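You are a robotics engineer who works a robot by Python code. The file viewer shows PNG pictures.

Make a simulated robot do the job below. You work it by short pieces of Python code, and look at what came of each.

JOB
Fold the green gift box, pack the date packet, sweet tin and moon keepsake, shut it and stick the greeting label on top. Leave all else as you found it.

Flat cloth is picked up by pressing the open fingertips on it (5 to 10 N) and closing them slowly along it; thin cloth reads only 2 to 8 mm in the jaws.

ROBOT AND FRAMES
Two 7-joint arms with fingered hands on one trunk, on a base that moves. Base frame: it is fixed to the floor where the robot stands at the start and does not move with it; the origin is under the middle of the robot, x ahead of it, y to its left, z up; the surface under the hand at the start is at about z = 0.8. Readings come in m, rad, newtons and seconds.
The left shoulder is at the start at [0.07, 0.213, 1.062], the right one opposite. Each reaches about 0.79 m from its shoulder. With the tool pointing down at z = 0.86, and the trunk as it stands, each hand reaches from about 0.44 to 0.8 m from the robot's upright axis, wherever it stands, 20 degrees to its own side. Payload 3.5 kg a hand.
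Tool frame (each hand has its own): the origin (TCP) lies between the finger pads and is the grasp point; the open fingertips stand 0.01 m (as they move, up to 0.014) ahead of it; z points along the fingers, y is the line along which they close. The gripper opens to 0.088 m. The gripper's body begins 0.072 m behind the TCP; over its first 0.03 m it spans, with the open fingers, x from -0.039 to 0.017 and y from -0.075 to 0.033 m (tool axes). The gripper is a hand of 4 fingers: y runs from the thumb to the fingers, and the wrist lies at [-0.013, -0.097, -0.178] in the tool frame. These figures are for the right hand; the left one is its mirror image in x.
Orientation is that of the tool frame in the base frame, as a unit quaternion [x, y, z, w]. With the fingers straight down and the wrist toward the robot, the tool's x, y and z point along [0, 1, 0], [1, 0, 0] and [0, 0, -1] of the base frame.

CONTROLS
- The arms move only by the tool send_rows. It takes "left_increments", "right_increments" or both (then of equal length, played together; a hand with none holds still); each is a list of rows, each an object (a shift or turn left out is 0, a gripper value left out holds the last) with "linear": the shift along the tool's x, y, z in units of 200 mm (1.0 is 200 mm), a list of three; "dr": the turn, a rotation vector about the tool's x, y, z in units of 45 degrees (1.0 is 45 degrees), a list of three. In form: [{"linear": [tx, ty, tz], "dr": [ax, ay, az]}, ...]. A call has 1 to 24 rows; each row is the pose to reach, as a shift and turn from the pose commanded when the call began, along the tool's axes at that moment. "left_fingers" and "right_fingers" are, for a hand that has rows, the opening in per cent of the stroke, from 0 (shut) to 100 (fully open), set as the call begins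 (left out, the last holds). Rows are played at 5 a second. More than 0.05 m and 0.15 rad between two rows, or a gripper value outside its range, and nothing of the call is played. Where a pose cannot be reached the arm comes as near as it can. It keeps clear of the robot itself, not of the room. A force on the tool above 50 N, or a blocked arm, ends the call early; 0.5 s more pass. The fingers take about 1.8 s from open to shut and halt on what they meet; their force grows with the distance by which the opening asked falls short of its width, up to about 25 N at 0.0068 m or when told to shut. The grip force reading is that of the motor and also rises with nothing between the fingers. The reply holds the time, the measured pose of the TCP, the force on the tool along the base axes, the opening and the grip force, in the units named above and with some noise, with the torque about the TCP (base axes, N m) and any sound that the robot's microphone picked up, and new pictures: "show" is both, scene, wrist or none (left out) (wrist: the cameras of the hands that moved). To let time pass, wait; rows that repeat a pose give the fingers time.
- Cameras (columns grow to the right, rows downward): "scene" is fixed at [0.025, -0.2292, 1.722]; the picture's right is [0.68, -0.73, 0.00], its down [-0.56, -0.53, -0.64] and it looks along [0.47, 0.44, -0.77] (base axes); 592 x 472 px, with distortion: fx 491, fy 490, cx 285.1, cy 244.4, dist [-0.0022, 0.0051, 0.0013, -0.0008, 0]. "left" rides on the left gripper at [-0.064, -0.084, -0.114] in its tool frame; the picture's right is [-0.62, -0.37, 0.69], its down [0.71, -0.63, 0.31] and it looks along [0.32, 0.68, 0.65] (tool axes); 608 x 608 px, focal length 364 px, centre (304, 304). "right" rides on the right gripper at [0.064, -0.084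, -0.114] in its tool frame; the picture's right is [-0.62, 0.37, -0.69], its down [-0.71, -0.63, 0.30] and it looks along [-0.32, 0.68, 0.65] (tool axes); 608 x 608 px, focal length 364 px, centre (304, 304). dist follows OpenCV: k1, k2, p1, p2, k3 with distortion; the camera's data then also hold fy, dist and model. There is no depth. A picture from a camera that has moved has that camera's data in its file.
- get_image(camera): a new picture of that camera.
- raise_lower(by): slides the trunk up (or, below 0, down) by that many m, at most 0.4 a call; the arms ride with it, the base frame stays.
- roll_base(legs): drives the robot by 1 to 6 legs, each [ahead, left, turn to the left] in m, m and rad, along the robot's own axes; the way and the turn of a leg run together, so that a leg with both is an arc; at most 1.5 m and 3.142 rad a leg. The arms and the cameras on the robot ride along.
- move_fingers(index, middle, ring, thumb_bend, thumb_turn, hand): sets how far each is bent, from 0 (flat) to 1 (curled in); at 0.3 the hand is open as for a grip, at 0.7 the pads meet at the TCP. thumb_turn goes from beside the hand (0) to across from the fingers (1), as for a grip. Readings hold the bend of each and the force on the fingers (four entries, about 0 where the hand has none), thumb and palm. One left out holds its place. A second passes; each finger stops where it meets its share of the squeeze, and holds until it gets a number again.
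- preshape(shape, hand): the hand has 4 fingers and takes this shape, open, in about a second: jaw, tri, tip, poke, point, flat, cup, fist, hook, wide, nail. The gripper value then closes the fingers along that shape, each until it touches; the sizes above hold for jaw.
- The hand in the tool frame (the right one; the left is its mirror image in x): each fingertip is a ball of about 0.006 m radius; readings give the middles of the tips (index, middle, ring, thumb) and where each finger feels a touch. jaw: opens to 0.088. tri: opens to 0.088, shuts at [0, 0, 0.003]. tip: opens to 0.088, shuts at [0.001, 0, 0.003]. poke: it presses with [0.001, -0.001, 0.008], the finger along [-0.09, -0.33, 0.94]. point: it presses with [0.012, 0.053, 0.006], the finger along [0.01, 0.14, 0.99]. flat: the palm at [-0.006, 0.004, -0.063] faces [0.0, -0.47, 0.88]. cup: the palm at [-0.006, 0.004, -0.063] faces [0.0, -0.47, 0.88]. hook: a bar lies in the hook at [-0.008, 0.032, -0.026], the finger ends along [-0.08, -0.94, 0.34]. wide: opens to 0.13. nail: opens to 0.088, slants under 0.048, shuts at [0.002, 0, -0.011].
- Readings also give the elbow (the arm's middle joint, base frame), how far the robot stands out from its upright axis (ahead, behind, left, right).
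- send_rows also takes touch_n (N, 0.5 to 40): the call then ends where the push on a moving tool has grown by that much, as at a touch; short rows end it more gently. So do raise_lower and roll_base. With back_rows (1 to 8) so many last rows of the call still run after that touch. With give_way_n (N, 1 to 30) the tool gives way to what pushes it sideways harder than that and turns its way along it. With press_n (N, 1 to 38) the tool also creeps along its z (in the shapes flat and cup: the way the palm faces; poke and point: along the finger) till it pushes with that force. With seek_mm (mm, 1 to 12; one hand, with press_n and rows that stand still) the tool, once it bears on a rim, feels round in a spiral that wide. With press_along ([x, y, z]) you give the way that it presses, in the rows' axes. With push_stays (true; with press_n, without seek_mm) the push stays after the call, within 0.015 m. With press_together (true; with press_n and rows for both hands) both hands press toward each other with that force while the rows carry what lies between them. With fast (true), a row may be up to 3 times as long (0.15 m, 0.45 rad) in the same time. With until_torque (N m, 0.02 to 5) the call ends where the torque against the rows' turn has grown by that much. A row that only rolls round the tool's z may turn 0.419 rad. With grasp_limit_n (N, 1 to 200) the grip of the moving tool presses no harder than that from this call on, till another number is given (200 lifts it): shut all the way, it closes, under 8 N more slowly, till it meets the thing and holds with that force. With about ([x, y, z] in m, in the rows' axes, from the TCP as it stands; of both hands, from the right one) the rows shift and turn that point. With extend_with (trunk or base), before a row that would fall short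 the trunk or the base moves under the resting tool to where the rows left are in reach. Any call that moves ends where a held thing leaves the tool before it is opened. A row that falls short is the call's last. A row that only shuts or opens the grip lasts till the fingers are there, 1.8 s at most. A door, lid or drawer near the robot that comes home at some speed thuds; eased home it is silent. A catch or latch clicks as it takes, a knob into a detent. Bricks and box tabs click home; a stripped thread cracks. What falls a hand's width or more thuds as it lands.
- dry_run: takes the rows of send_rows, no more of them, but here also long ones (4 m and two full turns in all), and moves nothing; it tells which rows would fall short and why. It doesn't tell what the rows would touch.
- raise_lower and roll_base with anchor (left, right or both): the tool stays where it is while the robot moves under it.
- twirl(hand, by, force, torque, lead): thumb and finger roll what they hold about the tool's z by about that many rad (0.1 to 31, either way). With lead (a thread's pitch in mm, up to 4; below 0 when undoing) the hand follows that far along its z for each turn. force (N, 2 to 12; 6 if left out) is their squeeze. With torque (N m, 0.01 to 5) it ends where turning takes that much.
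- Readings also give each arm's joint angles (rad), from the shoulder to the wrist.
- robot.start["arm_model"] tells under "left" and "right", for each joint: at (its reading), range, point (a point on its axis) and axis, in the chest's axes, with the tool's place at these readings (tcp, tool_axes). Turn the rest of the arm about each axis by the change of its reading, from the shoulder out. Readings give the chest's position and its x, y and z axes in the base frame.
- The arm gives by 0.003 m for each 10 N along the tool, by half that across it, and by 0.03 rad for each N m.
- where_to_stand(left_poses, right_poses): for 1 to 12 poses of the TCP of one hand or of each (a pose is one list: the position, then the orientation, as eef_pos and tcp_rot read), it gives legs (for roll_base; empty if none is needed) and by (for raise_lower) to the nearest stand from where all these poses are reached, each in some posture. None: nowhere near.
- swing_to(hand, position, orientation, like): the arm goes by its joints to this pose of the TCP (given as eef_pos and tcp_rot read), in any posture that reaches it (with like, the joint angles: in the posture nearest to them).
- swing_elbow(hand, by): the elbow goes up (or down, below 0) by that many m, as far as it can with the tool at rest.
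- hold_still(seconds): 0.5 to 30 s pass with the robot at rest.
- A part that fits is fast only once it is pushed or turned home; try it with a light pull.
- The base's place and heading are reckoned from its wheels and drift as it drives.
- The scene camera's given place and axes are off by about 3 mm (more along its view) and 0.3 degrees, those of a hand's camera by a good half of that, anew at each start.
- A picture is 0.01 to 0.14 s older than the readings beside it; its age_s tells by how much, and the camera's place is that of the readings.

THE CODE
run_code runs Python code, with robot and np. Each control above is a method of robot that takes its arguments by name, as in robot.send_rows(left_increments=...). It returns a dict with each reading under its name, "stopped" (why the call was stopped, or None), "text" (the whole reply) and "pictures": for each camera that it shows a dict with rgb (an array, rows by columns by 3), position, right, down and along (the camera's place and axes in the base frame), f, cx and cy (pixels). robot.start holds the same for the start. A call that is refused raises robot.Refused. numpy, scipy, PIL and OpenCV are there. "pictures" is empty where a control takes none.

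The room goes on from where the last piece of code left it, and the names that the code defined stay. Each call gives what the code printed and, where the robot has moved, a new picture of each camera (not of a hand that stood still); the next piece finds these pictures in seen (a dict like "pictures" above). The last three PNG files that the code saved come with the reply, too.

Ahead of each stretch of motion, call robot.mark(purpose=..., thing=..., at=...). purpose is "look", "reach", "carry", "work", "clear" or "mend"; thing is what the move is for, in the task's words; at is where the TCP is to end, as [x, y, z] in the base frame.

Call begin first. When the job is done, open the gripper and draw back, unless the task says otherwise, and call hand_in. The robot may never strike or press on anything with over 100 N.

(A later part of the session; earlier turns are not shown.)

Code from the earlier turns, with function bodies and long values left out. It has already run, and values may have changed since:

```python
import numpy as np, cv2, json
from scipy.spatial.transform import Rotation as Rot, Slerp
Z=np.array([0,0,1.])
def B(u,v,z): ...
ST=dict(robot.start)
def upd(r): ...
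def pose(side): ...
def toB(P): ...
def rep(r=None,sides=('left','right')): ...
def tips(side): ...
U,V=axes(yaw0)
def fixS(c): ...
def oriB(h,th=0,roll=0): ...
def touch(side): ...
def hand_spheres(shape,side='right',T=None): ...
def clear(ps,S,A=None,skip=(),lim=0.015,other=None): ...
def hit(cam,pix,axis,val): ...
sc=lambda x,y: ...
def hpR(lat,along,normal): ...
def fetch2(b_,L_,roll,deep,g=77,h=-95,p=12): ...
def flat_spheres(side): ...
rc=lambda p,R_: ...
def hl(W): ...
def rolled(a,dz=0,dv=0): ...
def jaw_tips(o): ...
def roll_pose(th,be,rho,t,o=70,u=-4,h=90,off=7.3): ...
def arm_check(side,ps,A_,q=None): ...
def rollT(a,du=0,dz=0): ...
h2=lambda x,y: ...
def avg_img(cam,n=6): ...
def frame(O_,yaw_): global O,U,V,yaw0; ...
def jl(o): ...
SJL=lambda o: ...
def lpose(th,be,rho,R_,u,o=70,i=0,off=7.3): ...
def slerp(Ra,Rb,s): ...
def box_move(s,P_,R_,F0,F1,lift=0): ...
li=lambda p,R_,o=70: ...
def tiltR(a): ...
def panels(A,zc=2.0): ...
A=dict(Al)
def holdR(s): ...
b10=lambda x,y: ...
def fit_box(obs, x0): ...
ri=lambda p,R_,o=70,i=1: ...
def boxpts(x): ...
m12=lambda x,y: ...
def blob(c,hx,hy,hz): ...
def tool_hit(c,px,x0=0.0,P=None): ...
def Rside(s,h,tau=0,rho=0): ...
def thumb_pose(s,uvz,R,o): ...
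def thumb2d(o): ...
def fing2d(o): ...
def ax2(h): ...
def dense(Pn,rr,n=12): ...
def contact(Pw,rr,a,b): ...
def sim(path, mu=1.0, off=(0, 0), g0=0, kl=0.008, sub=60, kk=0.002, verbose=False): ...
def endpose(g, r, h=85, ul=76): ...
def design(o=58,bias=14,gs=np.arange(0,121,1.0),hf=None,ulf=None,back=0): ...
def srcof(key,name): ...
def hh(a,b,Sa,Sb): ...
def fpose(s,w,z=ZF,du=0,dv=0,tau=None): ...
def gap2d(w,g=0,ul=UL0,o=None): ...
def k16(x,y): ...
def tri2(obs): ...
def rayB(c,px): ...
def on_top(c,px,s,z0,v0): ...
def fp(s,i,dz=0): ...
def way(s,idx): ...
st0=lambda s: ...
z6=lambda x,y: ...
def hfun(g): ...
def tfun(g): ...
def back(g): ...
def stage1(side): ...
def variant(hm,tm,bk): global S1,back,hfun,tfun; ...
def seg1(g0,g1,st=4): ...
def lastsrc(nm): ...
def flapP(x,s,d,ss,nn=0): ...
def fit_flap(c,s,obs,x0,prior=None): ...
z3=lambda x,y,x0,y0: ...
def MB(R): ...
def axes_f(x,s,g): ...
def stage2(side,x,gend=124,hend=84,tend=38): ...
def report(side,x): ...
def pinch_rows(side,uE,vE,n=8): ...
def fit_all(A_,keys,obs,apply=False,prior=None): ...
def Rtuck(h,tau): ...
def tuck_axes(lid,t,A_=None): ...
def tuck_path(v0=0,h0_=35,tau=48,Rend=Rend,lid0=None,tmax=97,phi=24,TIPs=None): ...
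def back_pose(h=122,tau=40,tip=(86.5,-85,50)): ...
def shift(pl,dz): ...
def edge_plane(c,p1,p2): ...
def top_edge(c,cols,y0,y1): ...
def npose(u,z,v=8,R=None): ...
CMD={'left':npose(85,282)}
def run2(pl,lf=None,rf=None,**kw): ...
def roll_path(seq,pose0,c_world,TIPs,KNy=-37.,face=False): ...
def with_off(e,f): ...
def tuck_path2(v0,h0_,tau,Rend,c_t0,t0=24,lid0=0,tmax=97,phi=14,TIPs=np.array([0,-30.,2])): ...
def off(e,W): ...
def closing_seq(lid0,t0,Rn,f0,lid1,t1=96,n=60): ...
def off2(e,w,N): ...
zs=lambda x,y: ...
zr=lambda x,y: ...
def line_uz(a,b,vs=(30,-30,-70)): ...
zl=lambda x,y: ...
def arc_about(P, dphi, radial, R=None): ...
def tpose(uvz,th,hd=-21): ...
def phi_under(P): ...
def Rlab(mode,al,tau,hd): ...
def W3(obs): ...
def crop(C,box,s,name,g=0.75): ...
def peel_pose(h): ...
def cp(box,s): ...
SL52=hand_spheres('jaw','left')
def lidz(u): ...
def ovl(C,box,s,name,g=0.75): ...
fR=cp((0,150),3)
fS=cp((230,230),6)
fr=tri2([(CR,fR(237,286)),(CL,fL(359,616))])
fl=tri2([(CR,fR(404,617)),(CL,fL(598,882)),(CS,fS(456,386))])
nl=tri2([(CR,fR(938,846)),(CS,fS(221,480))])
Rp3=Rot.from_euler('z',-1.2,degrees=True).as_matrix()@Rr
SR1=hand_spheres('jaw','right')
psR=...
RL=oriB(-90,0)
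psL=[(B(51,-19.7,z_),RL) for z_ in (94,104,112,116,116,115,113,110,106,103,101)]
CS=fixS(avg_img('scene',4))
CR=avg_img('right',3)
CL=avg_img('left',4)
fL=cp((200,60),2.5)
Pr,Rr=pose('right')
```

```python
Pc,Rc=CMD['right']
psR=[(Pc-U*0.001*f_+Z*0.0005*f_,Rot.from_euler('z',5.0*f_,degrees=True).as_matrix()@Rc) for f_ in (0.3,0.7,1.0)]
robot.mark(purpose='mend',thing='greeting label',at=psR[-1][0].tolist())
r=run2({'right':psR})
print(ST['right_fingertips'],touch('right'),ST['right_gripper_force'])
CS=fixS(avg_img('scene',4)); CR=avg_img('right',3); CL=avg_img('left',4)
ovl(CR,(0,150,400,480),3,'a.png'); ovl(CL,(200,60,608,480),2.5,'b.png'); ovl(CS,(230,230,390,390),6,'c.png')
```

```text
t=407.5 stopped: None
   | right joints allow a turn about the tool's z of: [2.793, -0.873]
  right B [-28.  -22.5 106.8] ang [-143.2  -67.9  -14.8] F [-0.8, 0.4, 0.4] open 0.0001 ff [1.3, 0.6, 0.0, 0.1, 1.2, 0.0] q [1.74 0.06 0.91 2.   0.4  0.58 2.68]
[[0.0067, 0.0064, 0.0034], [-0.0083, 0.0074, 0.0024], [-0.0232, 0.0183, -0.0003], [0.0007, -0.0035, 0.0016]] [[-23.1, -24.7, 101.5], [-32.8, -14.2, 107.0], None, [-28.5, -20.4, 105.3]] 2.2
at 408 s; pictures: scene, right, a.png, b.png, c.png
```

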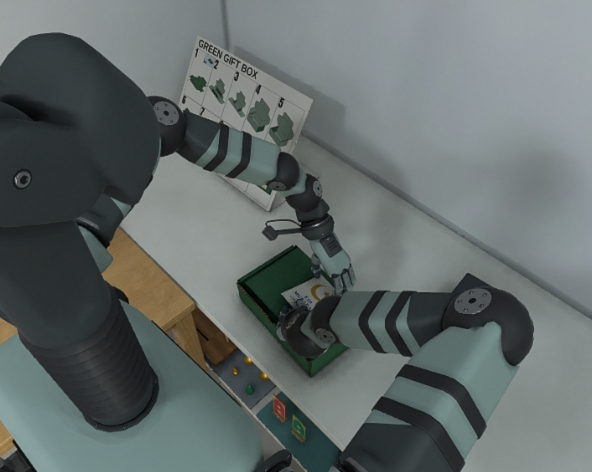

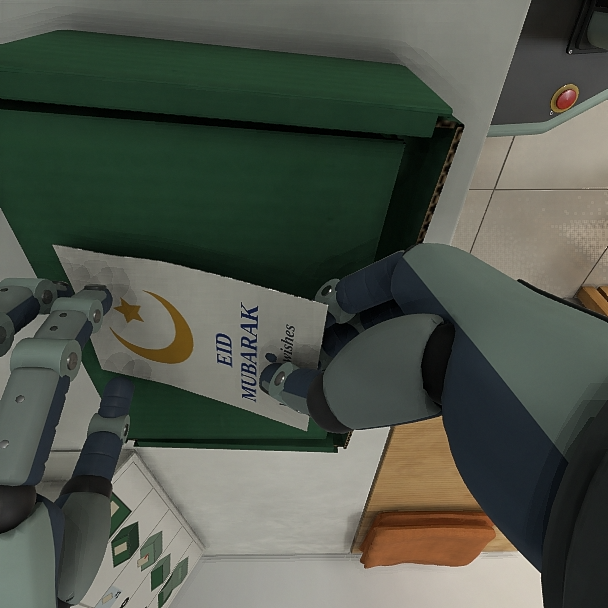

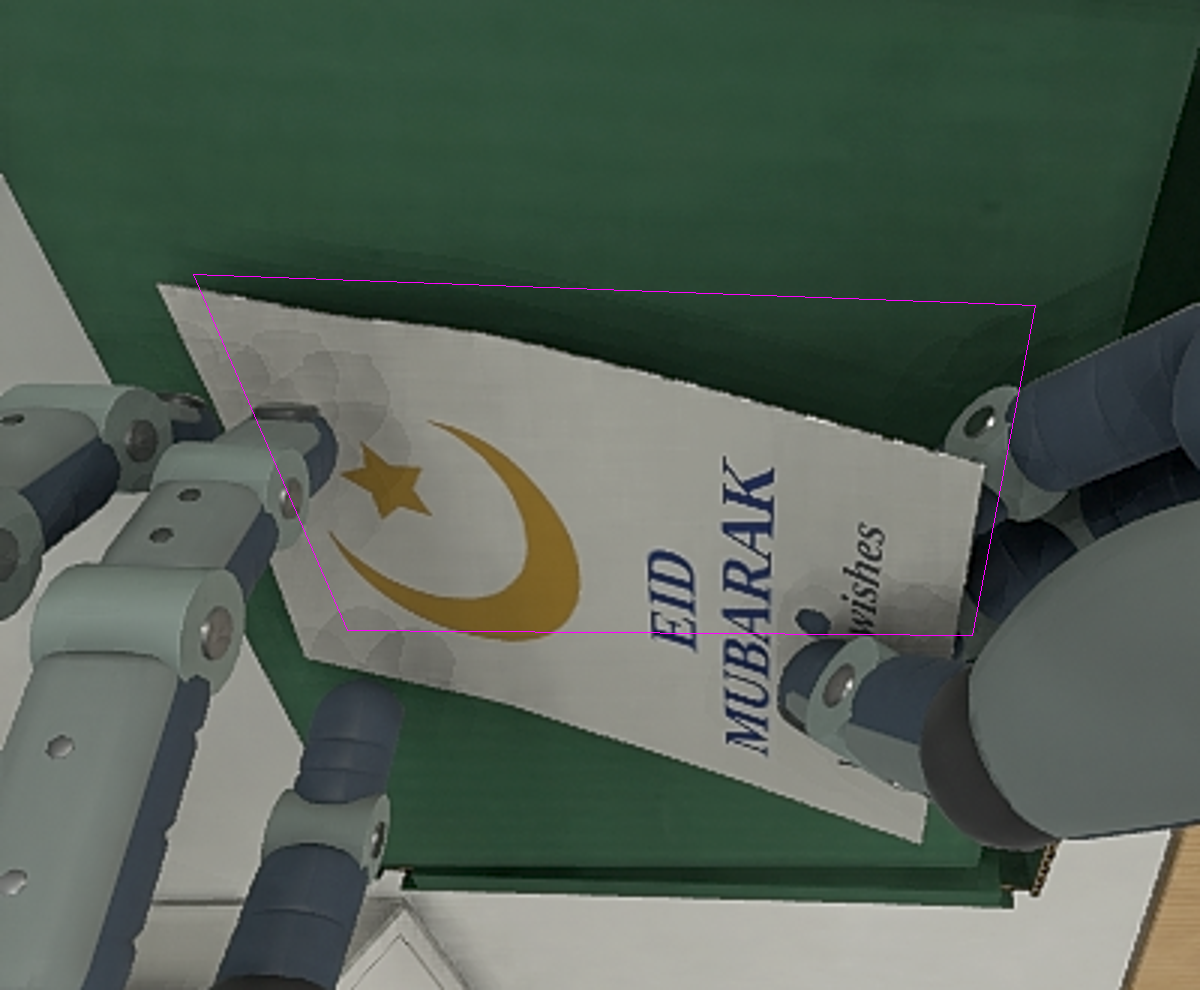

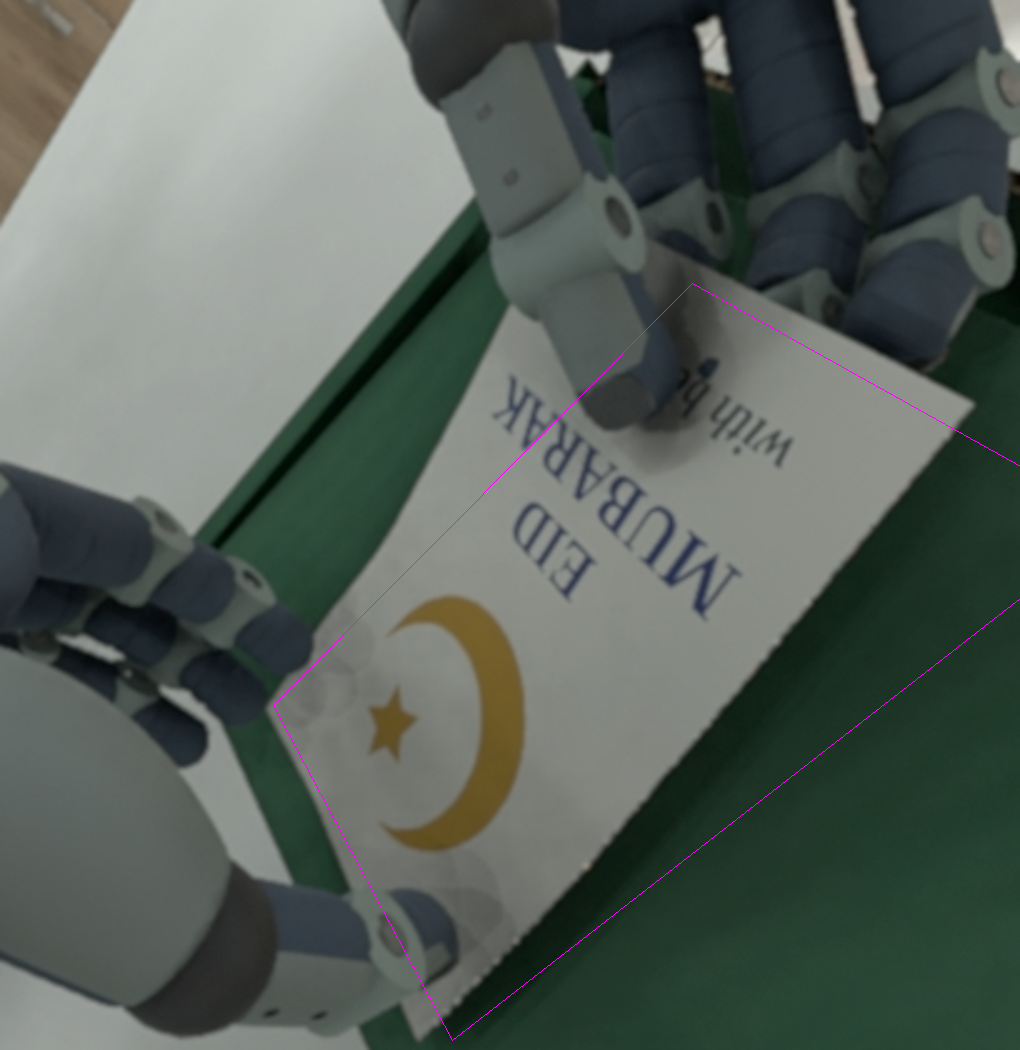

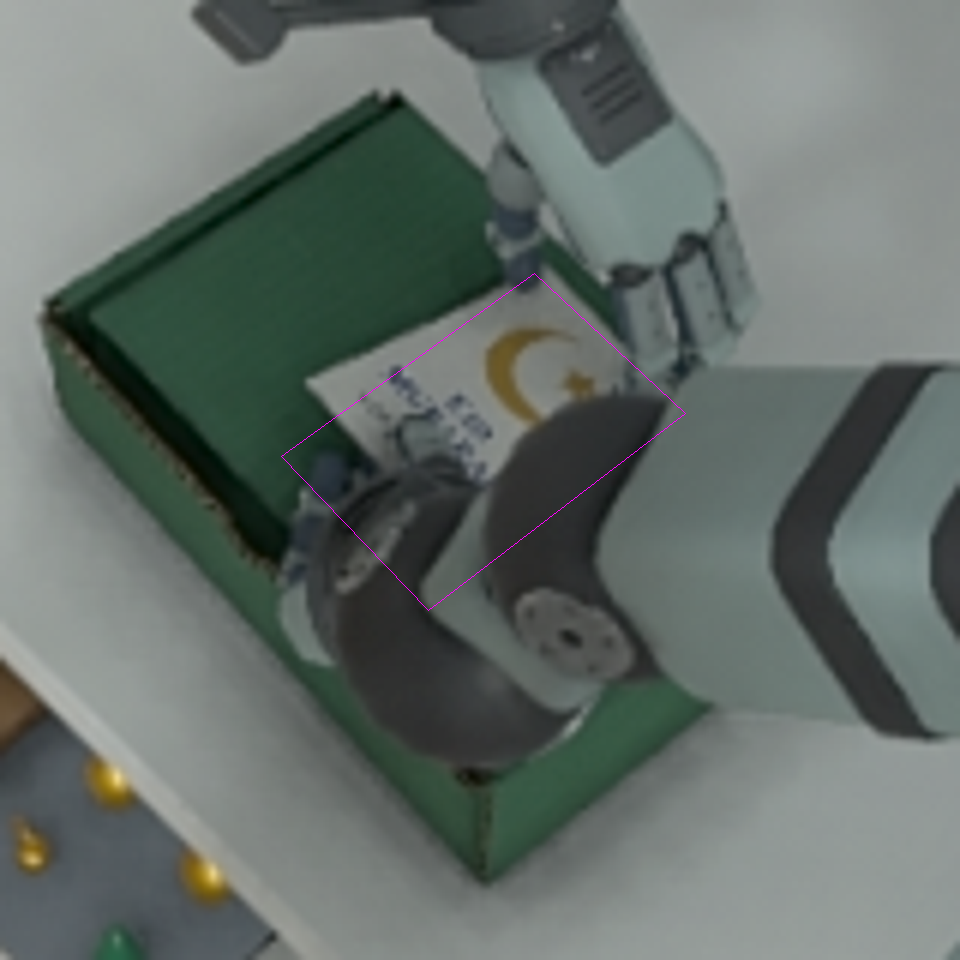

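```python
print('fl',tri2([(CR,fR(307,658)),(CS,fS(541,266)),(CL,fL(417,1043))]))
print('nl',tri2([(CR,fR(921,843)),(CL,fL(976,404)),(CS,fS(305,381))]))
print('fr',tri2([(CR,fR(157,283)),(CL,fL(266,709))]))
print('hinge R',hit(CR,fR(3,175),2,75.5),hit(CR,fR(110,383),2,75.5),'L',hit(CL,fL(222,720),2,75.5),hit(CL,fL(292,885),2,75.5))
```

```text
fl (array([67. , 17.4, 81.3]), [1.8, 1.8, 0.5])
nl (array([-41.8,  15.9, 113.1]), [1.9, 0.4, 1.7])
fr (array([ 67.1, -58. ,  76.8]), [1.2, 1.2])
hinge R [ 82.5 -71.8  75.5] [ 83.  -38.3  75.5] L [ 78.1 -66.1  75.5] [ 79.7 -22.   75.5]
at 408 s; pictures: none, as the robot has not moved
```

```python
PL,RLm=pose('left'); CMD.pop('left',None)
robot.mark(purpose='work',thing='greeting label',at=B(50,-19.7,85).tolist())
r=run2({'left':[(B(50,-19.7,toB(PL)[2]),oriB(-90,0))]*12},press_n=9,push_stays=True)
rep(None,('right',)); print(touch('left'),np.round([toB(t) for t in tips('left')],1),ST.get('left_mean force'))
CS=fixS(avg_img('scene',4)); CR=avg_img('right',3); CL=avg_img('left',4)
ovl(CR,(0,150,400,480),3,'a.png'); ovl(CL,(200,60,608,480),2.5,'b.png')
```

```text
t=409.6 stopped: stopped in row 9 (right hand): the held thing left the tool; the commanded pose is now the measured one
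   | left joints allow a turn about the tool's z of: [1.92, -2.094]
   | stopped in row 9 (right hand): the held thing left the tool; the commanded pose is now the measured one
  left B [ 51.7 -20.7  85.3] ang [-98.    0.2   0.5] F [-0.3, 0.7, 2.5] open 0.0455 ff [0.0, 1.9, 0.0, 0.1, 0.7, 0.0] q [ 1.74  0.48  0.83  1.45  0.34 -0.6  -2.06]
  right B [-26.3 -23.  106.4] ang [-143.2  -67.9  -14.8] F [0.9, 0.6, -1.1] open 0.0001 ff [1.6, 0.0, 0.1, 0.0, 1.8, 0.0] q [1.74 0.06 0.91 1.99 0.4  0.58 2.68]
[None, [61.7, -48.5, 75.7], None, [47.1, 12.2, 75.2]] [[ 45.  -50.1  81. ]
 [ 60.8 -49.3  82.8]
 [ 74.1 -49.5  85.2]
 [ 51.    8.9  81.8]] [-0.44, 0.08, 3.96]
at 410 s; pictures: scene, left, a.png, b.png
```

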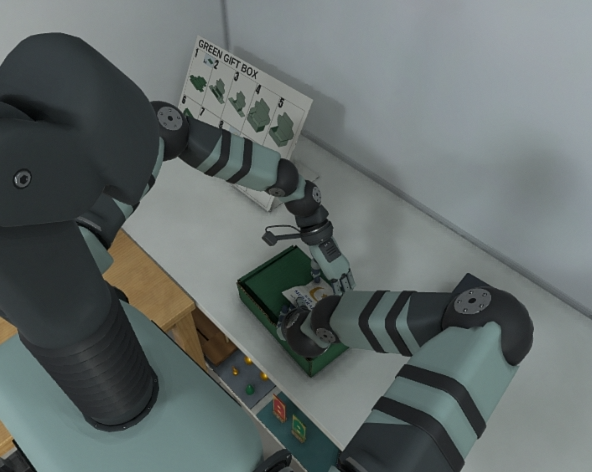

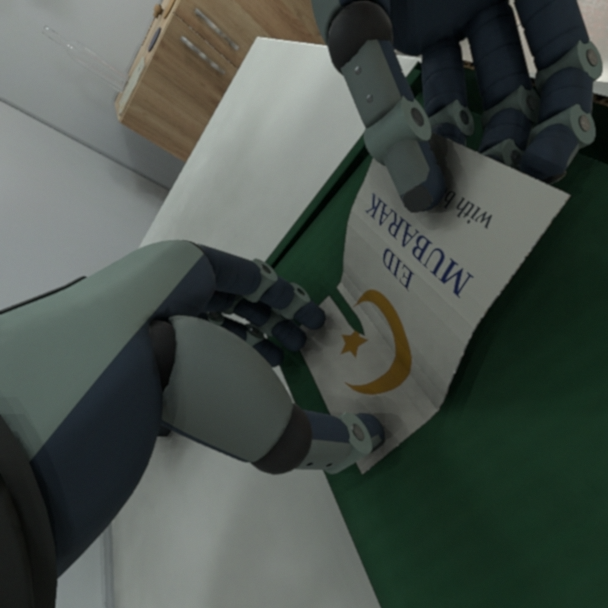

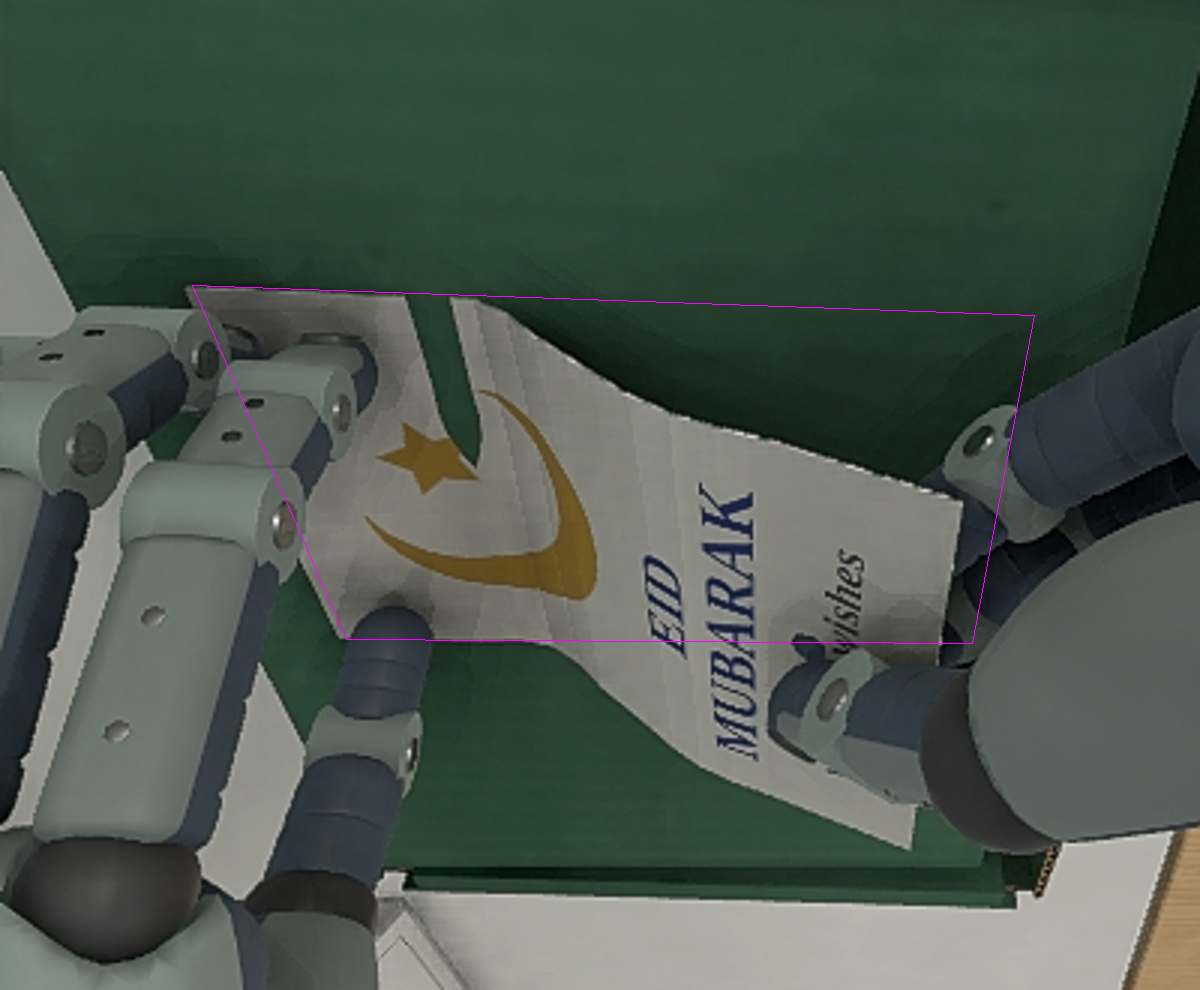

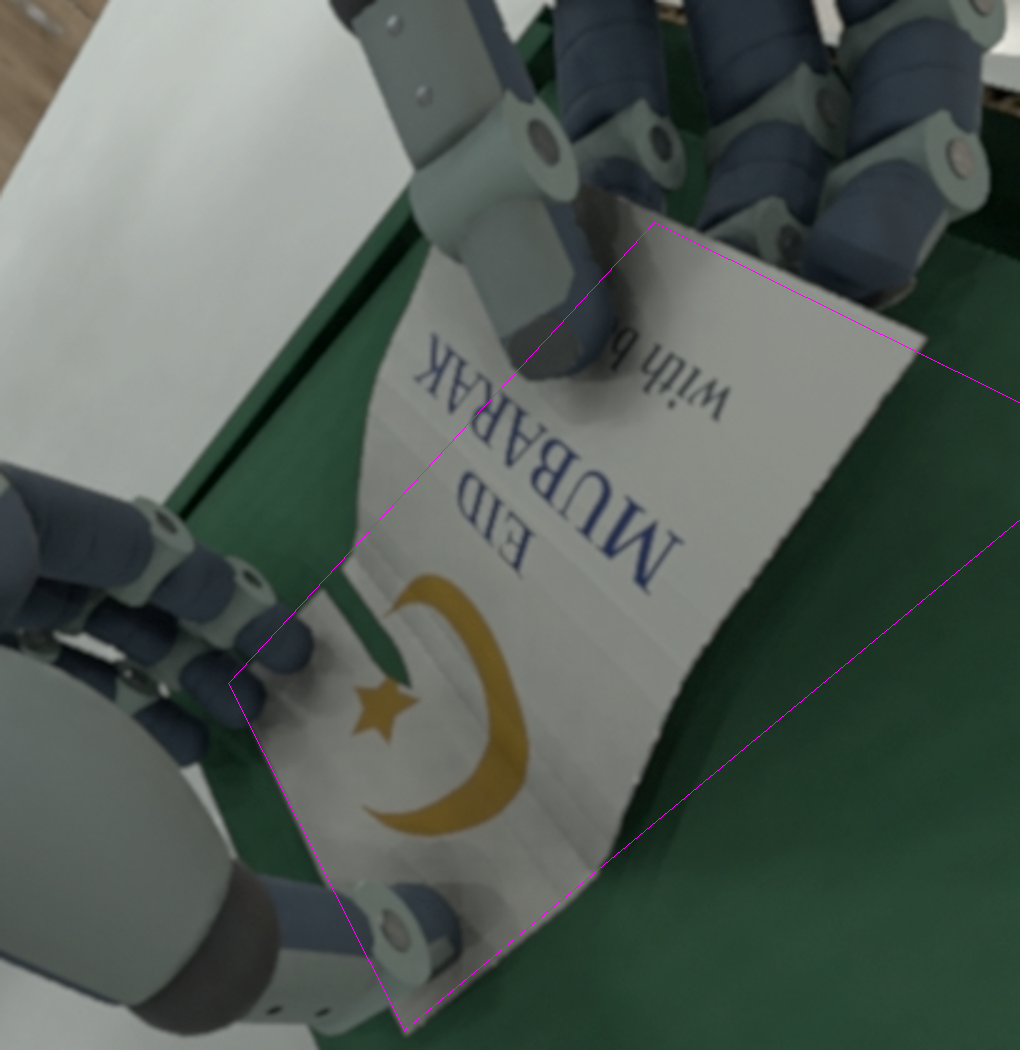

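```python
PL,RLm=pose('left'); CMD.pop('left',None)
robot.mark(purpose='work',thing='greeting label',at=PL.tolist())
r=upd(robot.send_rows(left_increments=[{'linear':[0,0,0],'dr':[0,0,0]}]*6,press_n=9,push_stays=True)); rep(r)
print(touch('left'),np.round([toB(t) for t in tips('left')],1),ST.get('left_mean force'),touch('right'))
CR=avg_img('right',3); CL=avg_img('left',4)
ovl(CR,(0,150,400,480),3,'a.png'); ovl(CL,(200,60,608,480),2.5,'b.png')
```

```text
t=411.4 stopped: None
   | left joints allow a turn about the tool's z of: [2.094, -2.094]
  left B [ 51.7 -20.8  85. ] ang [-98.    0.1   0.6] F [-2.8, 1.1, 8.7] open 0.0457 ff [0.1, 4.2, 0.0, 0.1, 4.5, 0.0] q [ 1.74  0.48  0.83  1.44  0.34 -0.6  -2.05]
  right B [-26.3 -23.2 106.6] ang [-143.2  -67.9  -14.8] F [1.7, 0.9, -1.3] open 0.0001 ff [2.8, 0.0, 0.0, 0.0, 2.4, 0.1] q [1.74 0.06 0.91 1.99 0.4  0.58 2.68]
[None, [63.1, -49.2, 74.8], None, [48.4, 11.9, 74.4]] [[ 46.2 -49.7  80.9]
 [ 60.8 -49.4  82.4]
 [ 74.1 -49.6  84.9]
 [ 51.8   9.1  82.6]] [-1.3, 0.75, 8.16] [[-22.8, -24.4, 104.3], None, None, [-25.2, -21.3, 106.2]]
at 411 s; pictures: scene, a.png, b.png
```

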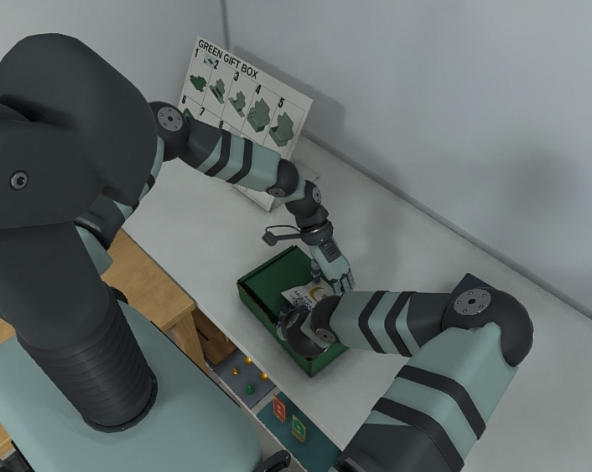

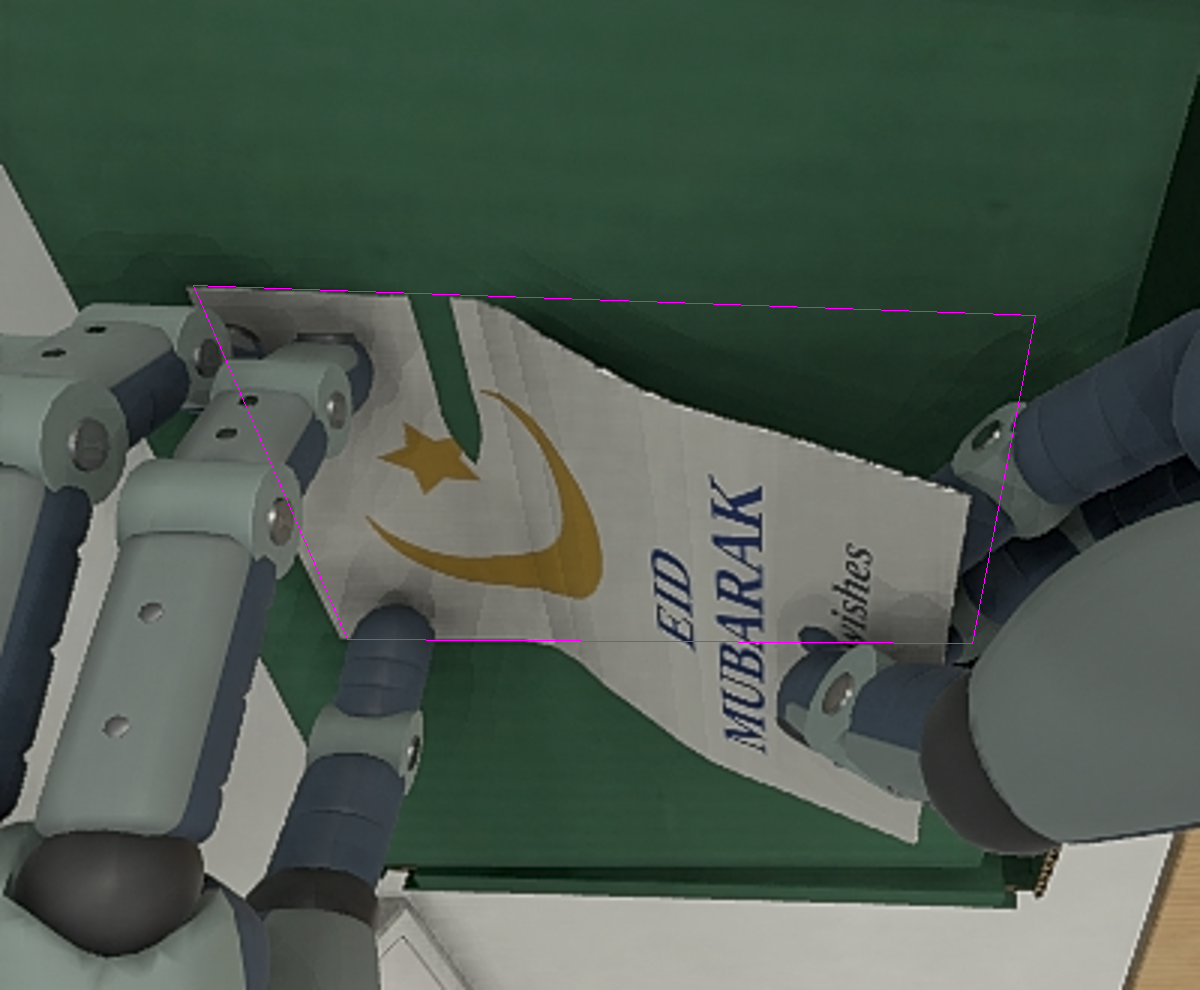

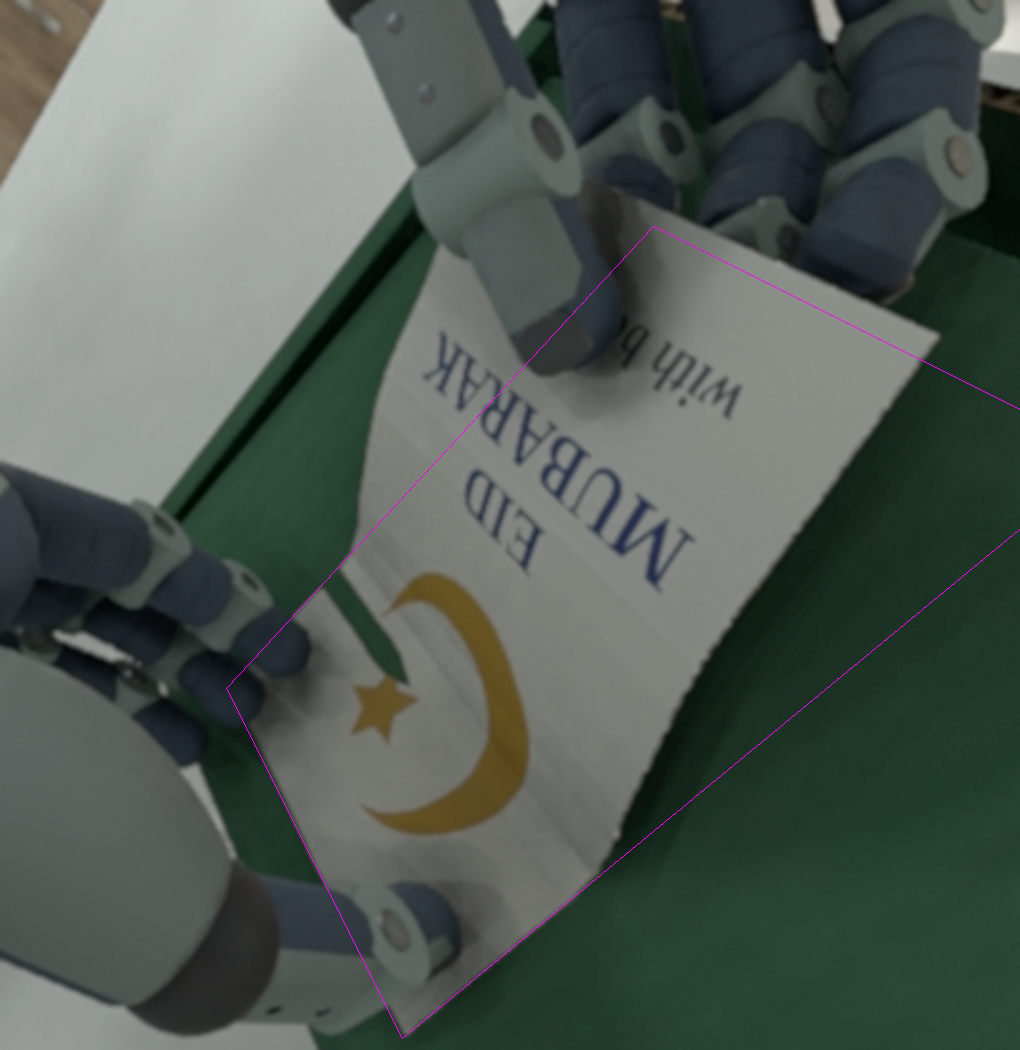

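```python
Pr,Rr=pose('right'); b0=toB(Pr); CMD.pop('right',None)
psR=[(B(b0[0]+du,b0[1]+dv,b0[2]+dz),Rot.from_euler('z',ya,degrees=True).as_matrix()@Rr) for du,dv,dz,ya in [(0.5,0,2,0),(0.5,0,4.5,0),(0,0,5.5,0),(-3,0,6,0),(-8,0,6,0),(-14,0,6,0),(-21,0,6,1),(-29,-0.5,6,2),(-38,-2,6.5,3.5),(-46,-5,7,5)]]
S15=hand_spheres('jaw','right',jaw_tips(15))
print(clear(psR[1:],S15,A,other=(SL52,pose('left')),lim=0.03,skip=[n for n in panels(A) if n not in ('lid','f','sr','tr')]))
robot.mark(purpose='clear',thing='greeting label',at=psR[-1][0].tolist())
r=run2({'right':psR},rf=15,touch_n=7)
rep(None,('left',)); print(touch('left'),touch('right'),ST['right_fingertips'])
CS=fixS(avg_img('scene',4)); CR=avg_img('right',3); CL=avg_img('left',4)
ovl(CR,(0,150,400,480),3,'a.png'); ovl(CL,(200,60,608,480),2.5,'b.png'); ovl(CS,(230,230,390,390),6,'c.png')
```

```text
{'body/f': (22, 0), 'body/lid': (28, 0), 'fingers/f': (6, 6), 'fingers/lid': (11, 0)}
t=413.2 stopped: stopped in row 6 (right hand): the force on the tool changed by as much as was asked; the commanded pose now lies on the row's line, as far along as the tool got
   | right joints allow a turn about the tool's z of: [2.793, -0.873]
   | stopped in row 6 (right hand): the force on the tool changed by as much as was asked; the commanded pose now lies on the row's line, as far along as the tool got
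  right B [-30.8 -22.8 113.8] ang [-143.2  -68.2  -14.4] F [-0.4, 1.9, 0.1] open 0.0143 ff [0.5, 0.0, 0.1, 0.0, 0.1, 0.0] q [1.76 0.06 0.92 2.01 0.43 0.59 2.71]
  left B [ 51.9 -20.8  85.2] ang [-97.9   0.1   0.5] F [-1.5, 0.9, 9.4] open 0.0457 ff [0.0, 1.7, 0.0, 0.0, 7.0, 0.0] q [ 1.74  0.48  0.83  1.44  0.34 -0.6  -2.05]
[None, [59.2, -50.3, 75.5], None, [48.7, 10.9, 74.5]] [[-28.2, -25.1, 107.3], None, None, None] [[0.0035, 0.0106, 0.0013], [-0.0088, 0.012, 0.0025], [-0.0222, 0.0152, 0.0001], [-0.0009, -0.0092, 0.0016]]
at 413 s; pictures: scene, right, a.png, b.png, c.png
```

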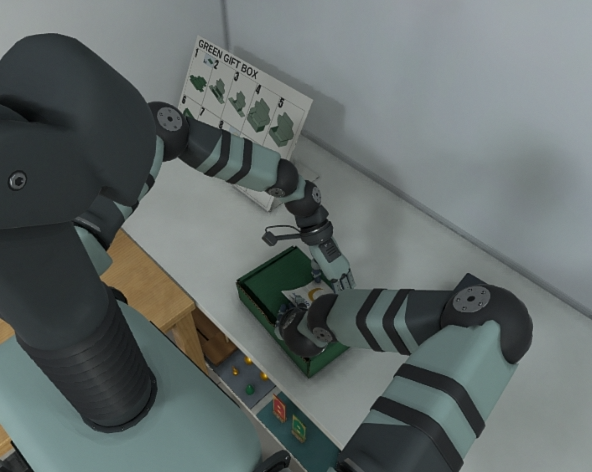

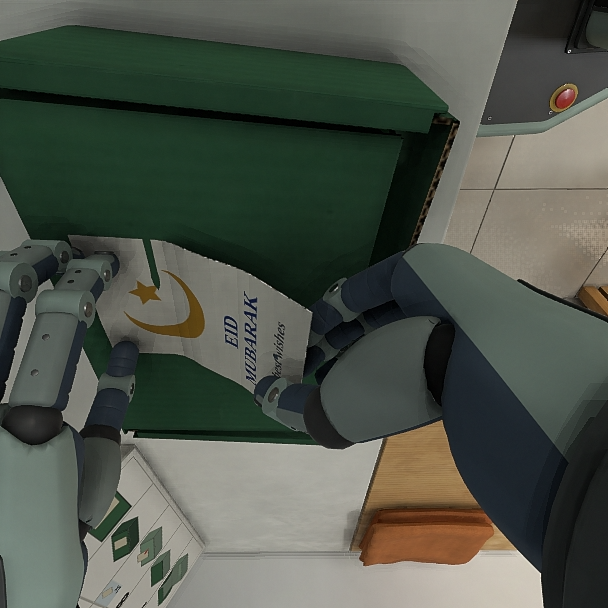

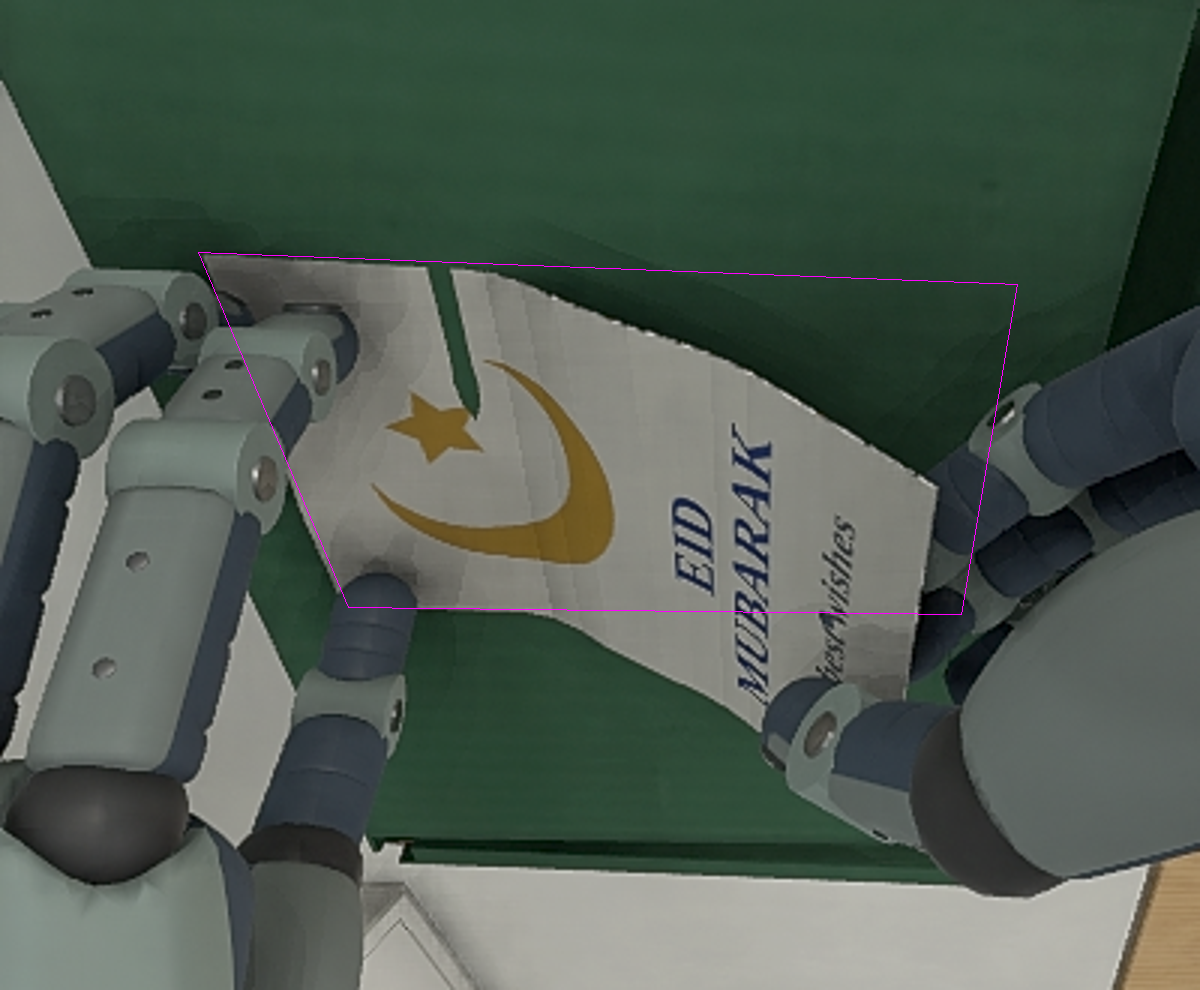

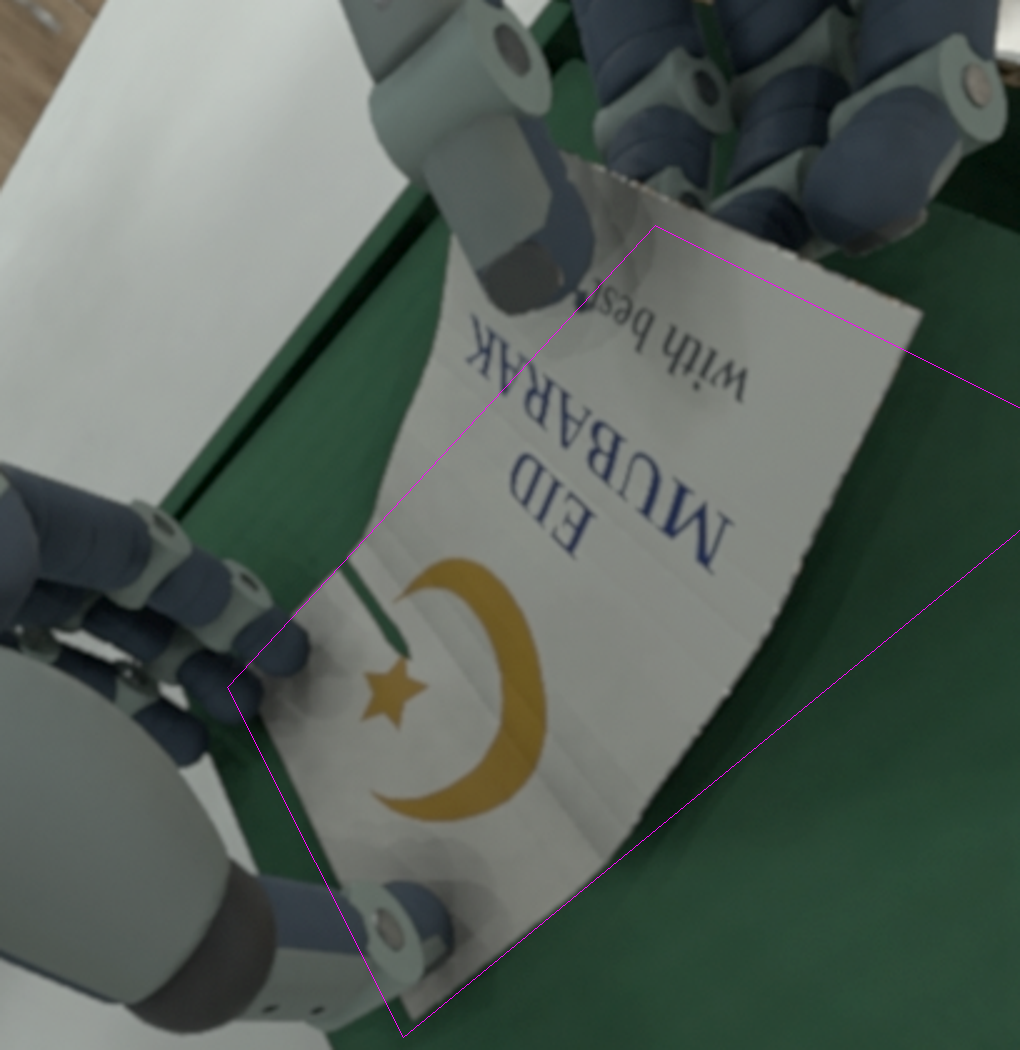

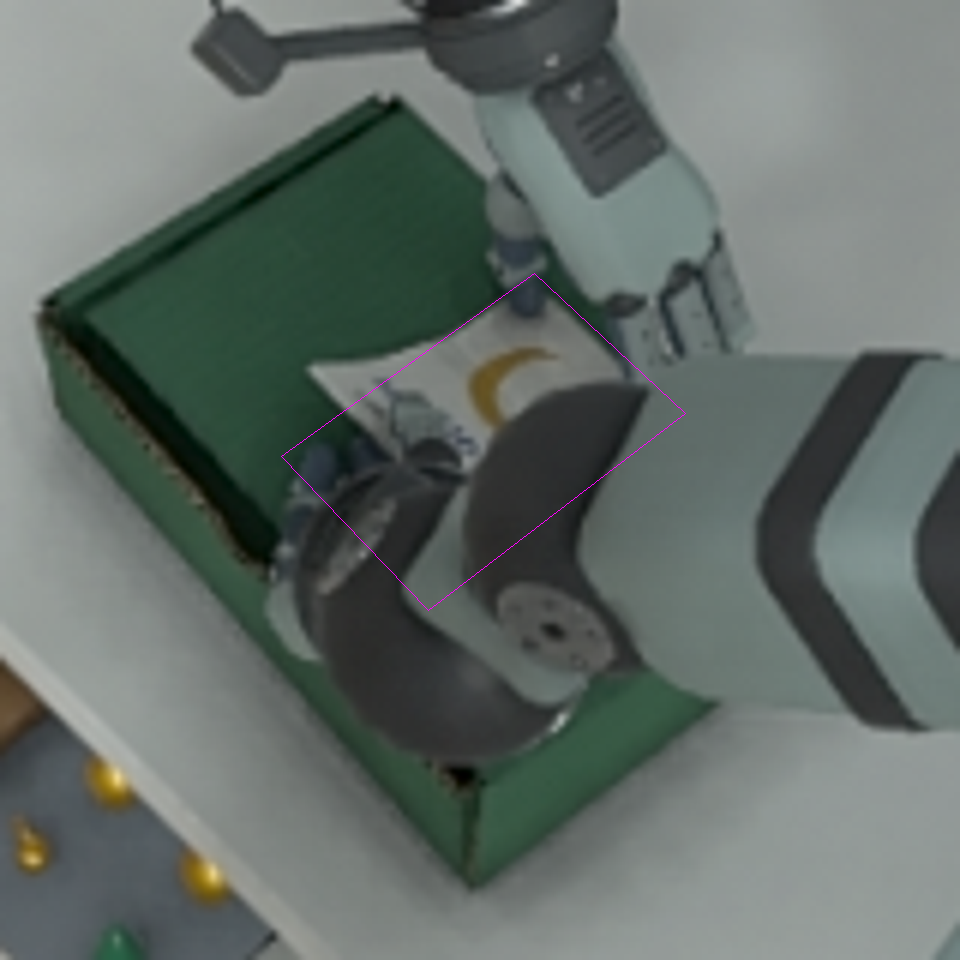

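```python
CR=avg_img('right',8); CL=avg_img('left',8); CS=fixS(avg_img('scene',8))
crop(CR,(230,270,370,430),7,'a.png',0.65); crop(CL,(360,40,608,260),5,'b.png',0.65); crop(CS,(265,275,335,345),14,'c.png',0.65)
print(np.round([toB(t) for t in tips('right')],1),ST['right_bend'],ST['right_gripper_force'],ST['right_ft_torque'])
print(r['text'][:3000])
```

```text
[[-31.5 -24.6 102.7]
 [-39.6 -15.3 104.2]
 [-51.4  -7.8 105.2]
 [-27.  -20.8 122.1]] [0.69, 0.64, 0.62, 0.64, 1.0] 0.2 [0.01, 0.02, -0.04]
t: 413.2
left_eef_pos: [0.5009, 0.094, 0.8852]
left_tcp_rot: [0.998, -0.069, 0.004, 0.001]
left_force: [-1.5, 0.9, 9.4]
left_still pressing with: 9
left_ft_torque: [0.18, 0.0, 0.03]
left_opening: 0.0457
left_gripper_force: 0.0
left_shape: jaw
left_bend: [0.49, 0.49, 0.49, 0.5, 1.0]
left_finger forces: [0.0, 1.7, 0.0, 0.0, 7.0, 0.0]
left_fingertips: [[-0.0053, 0.0289, 0.0041], [0.0086, 0.0301, 0.0022], [0.0226, 0.0287, 0.0004], [0.0002, -0.0281, 0.003]]
left_touch: [-, [0.0074, 0.0295, 0.0098], -, [-0.0034, -0.0317, 0.0106]]
left_joint angles: [1.742, 0.476, 0.826, 1.44, 0.337, -0.602, -2.053]
left_elbow: [0.3398, 0.3305, 1.2485]
right_eef_pos: [0.4187, 0.1029, 0.9138]
right_tcp_rot: [0.677, -0.423, 0.176, -0.576]
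right_force: [-0.4, 1.9, 0.1]
right_ft_torque: [0.01, 0.02, -0.04]
right_opening: 0.0143
right_gripper_force: 0.2
right_shape: jaw
right_bend: [0.69, 0.64, 0.62, 0.64, 1.0]
right_finger forces: [0.5, 0.0, 0.1, 0.0, 0.1, 0.0]
right_fingertips: [[0.0035, 0.0106, 0.0013], [-0.0088, 0.012, 0.0025], [-0.0222, 0.0152, 0.0001], [-0.0009, -0.0092, 0.0016]]
right_touch: [[0.0049, 0.0052, 0.0018], -, -, -]
right_joint angles: [1.756, 0.058, 0.925, 2.011, 0.428, 0.588, 2.707]
right_elbow: [0.3649, -0.2071, 1.2564]
right joints allow a turn about the tool's z of: [2.793, -0.873]
trunk travel left (down, up): [-0.782, 0.058]
robot x, y, heading: [-0.0011, 0.0012, 0.006]
stands out: [0.573, 0.265, 0.409, 0.28]
chest position: [0.003, 0.0002, 1.218]
chest axes: [[1.0, 0.0001, -0.0024], [-0.0001, 1.0, -0.0009], [0.0024, 0.0009, 1.0]]
stopped in row 6 (right hand): the force on the tool changed by as much as was asked; the commanded pose now lies on the row's line, as far along as the tool got
at 413 s; pictures: a.png, b.png, c.png
```

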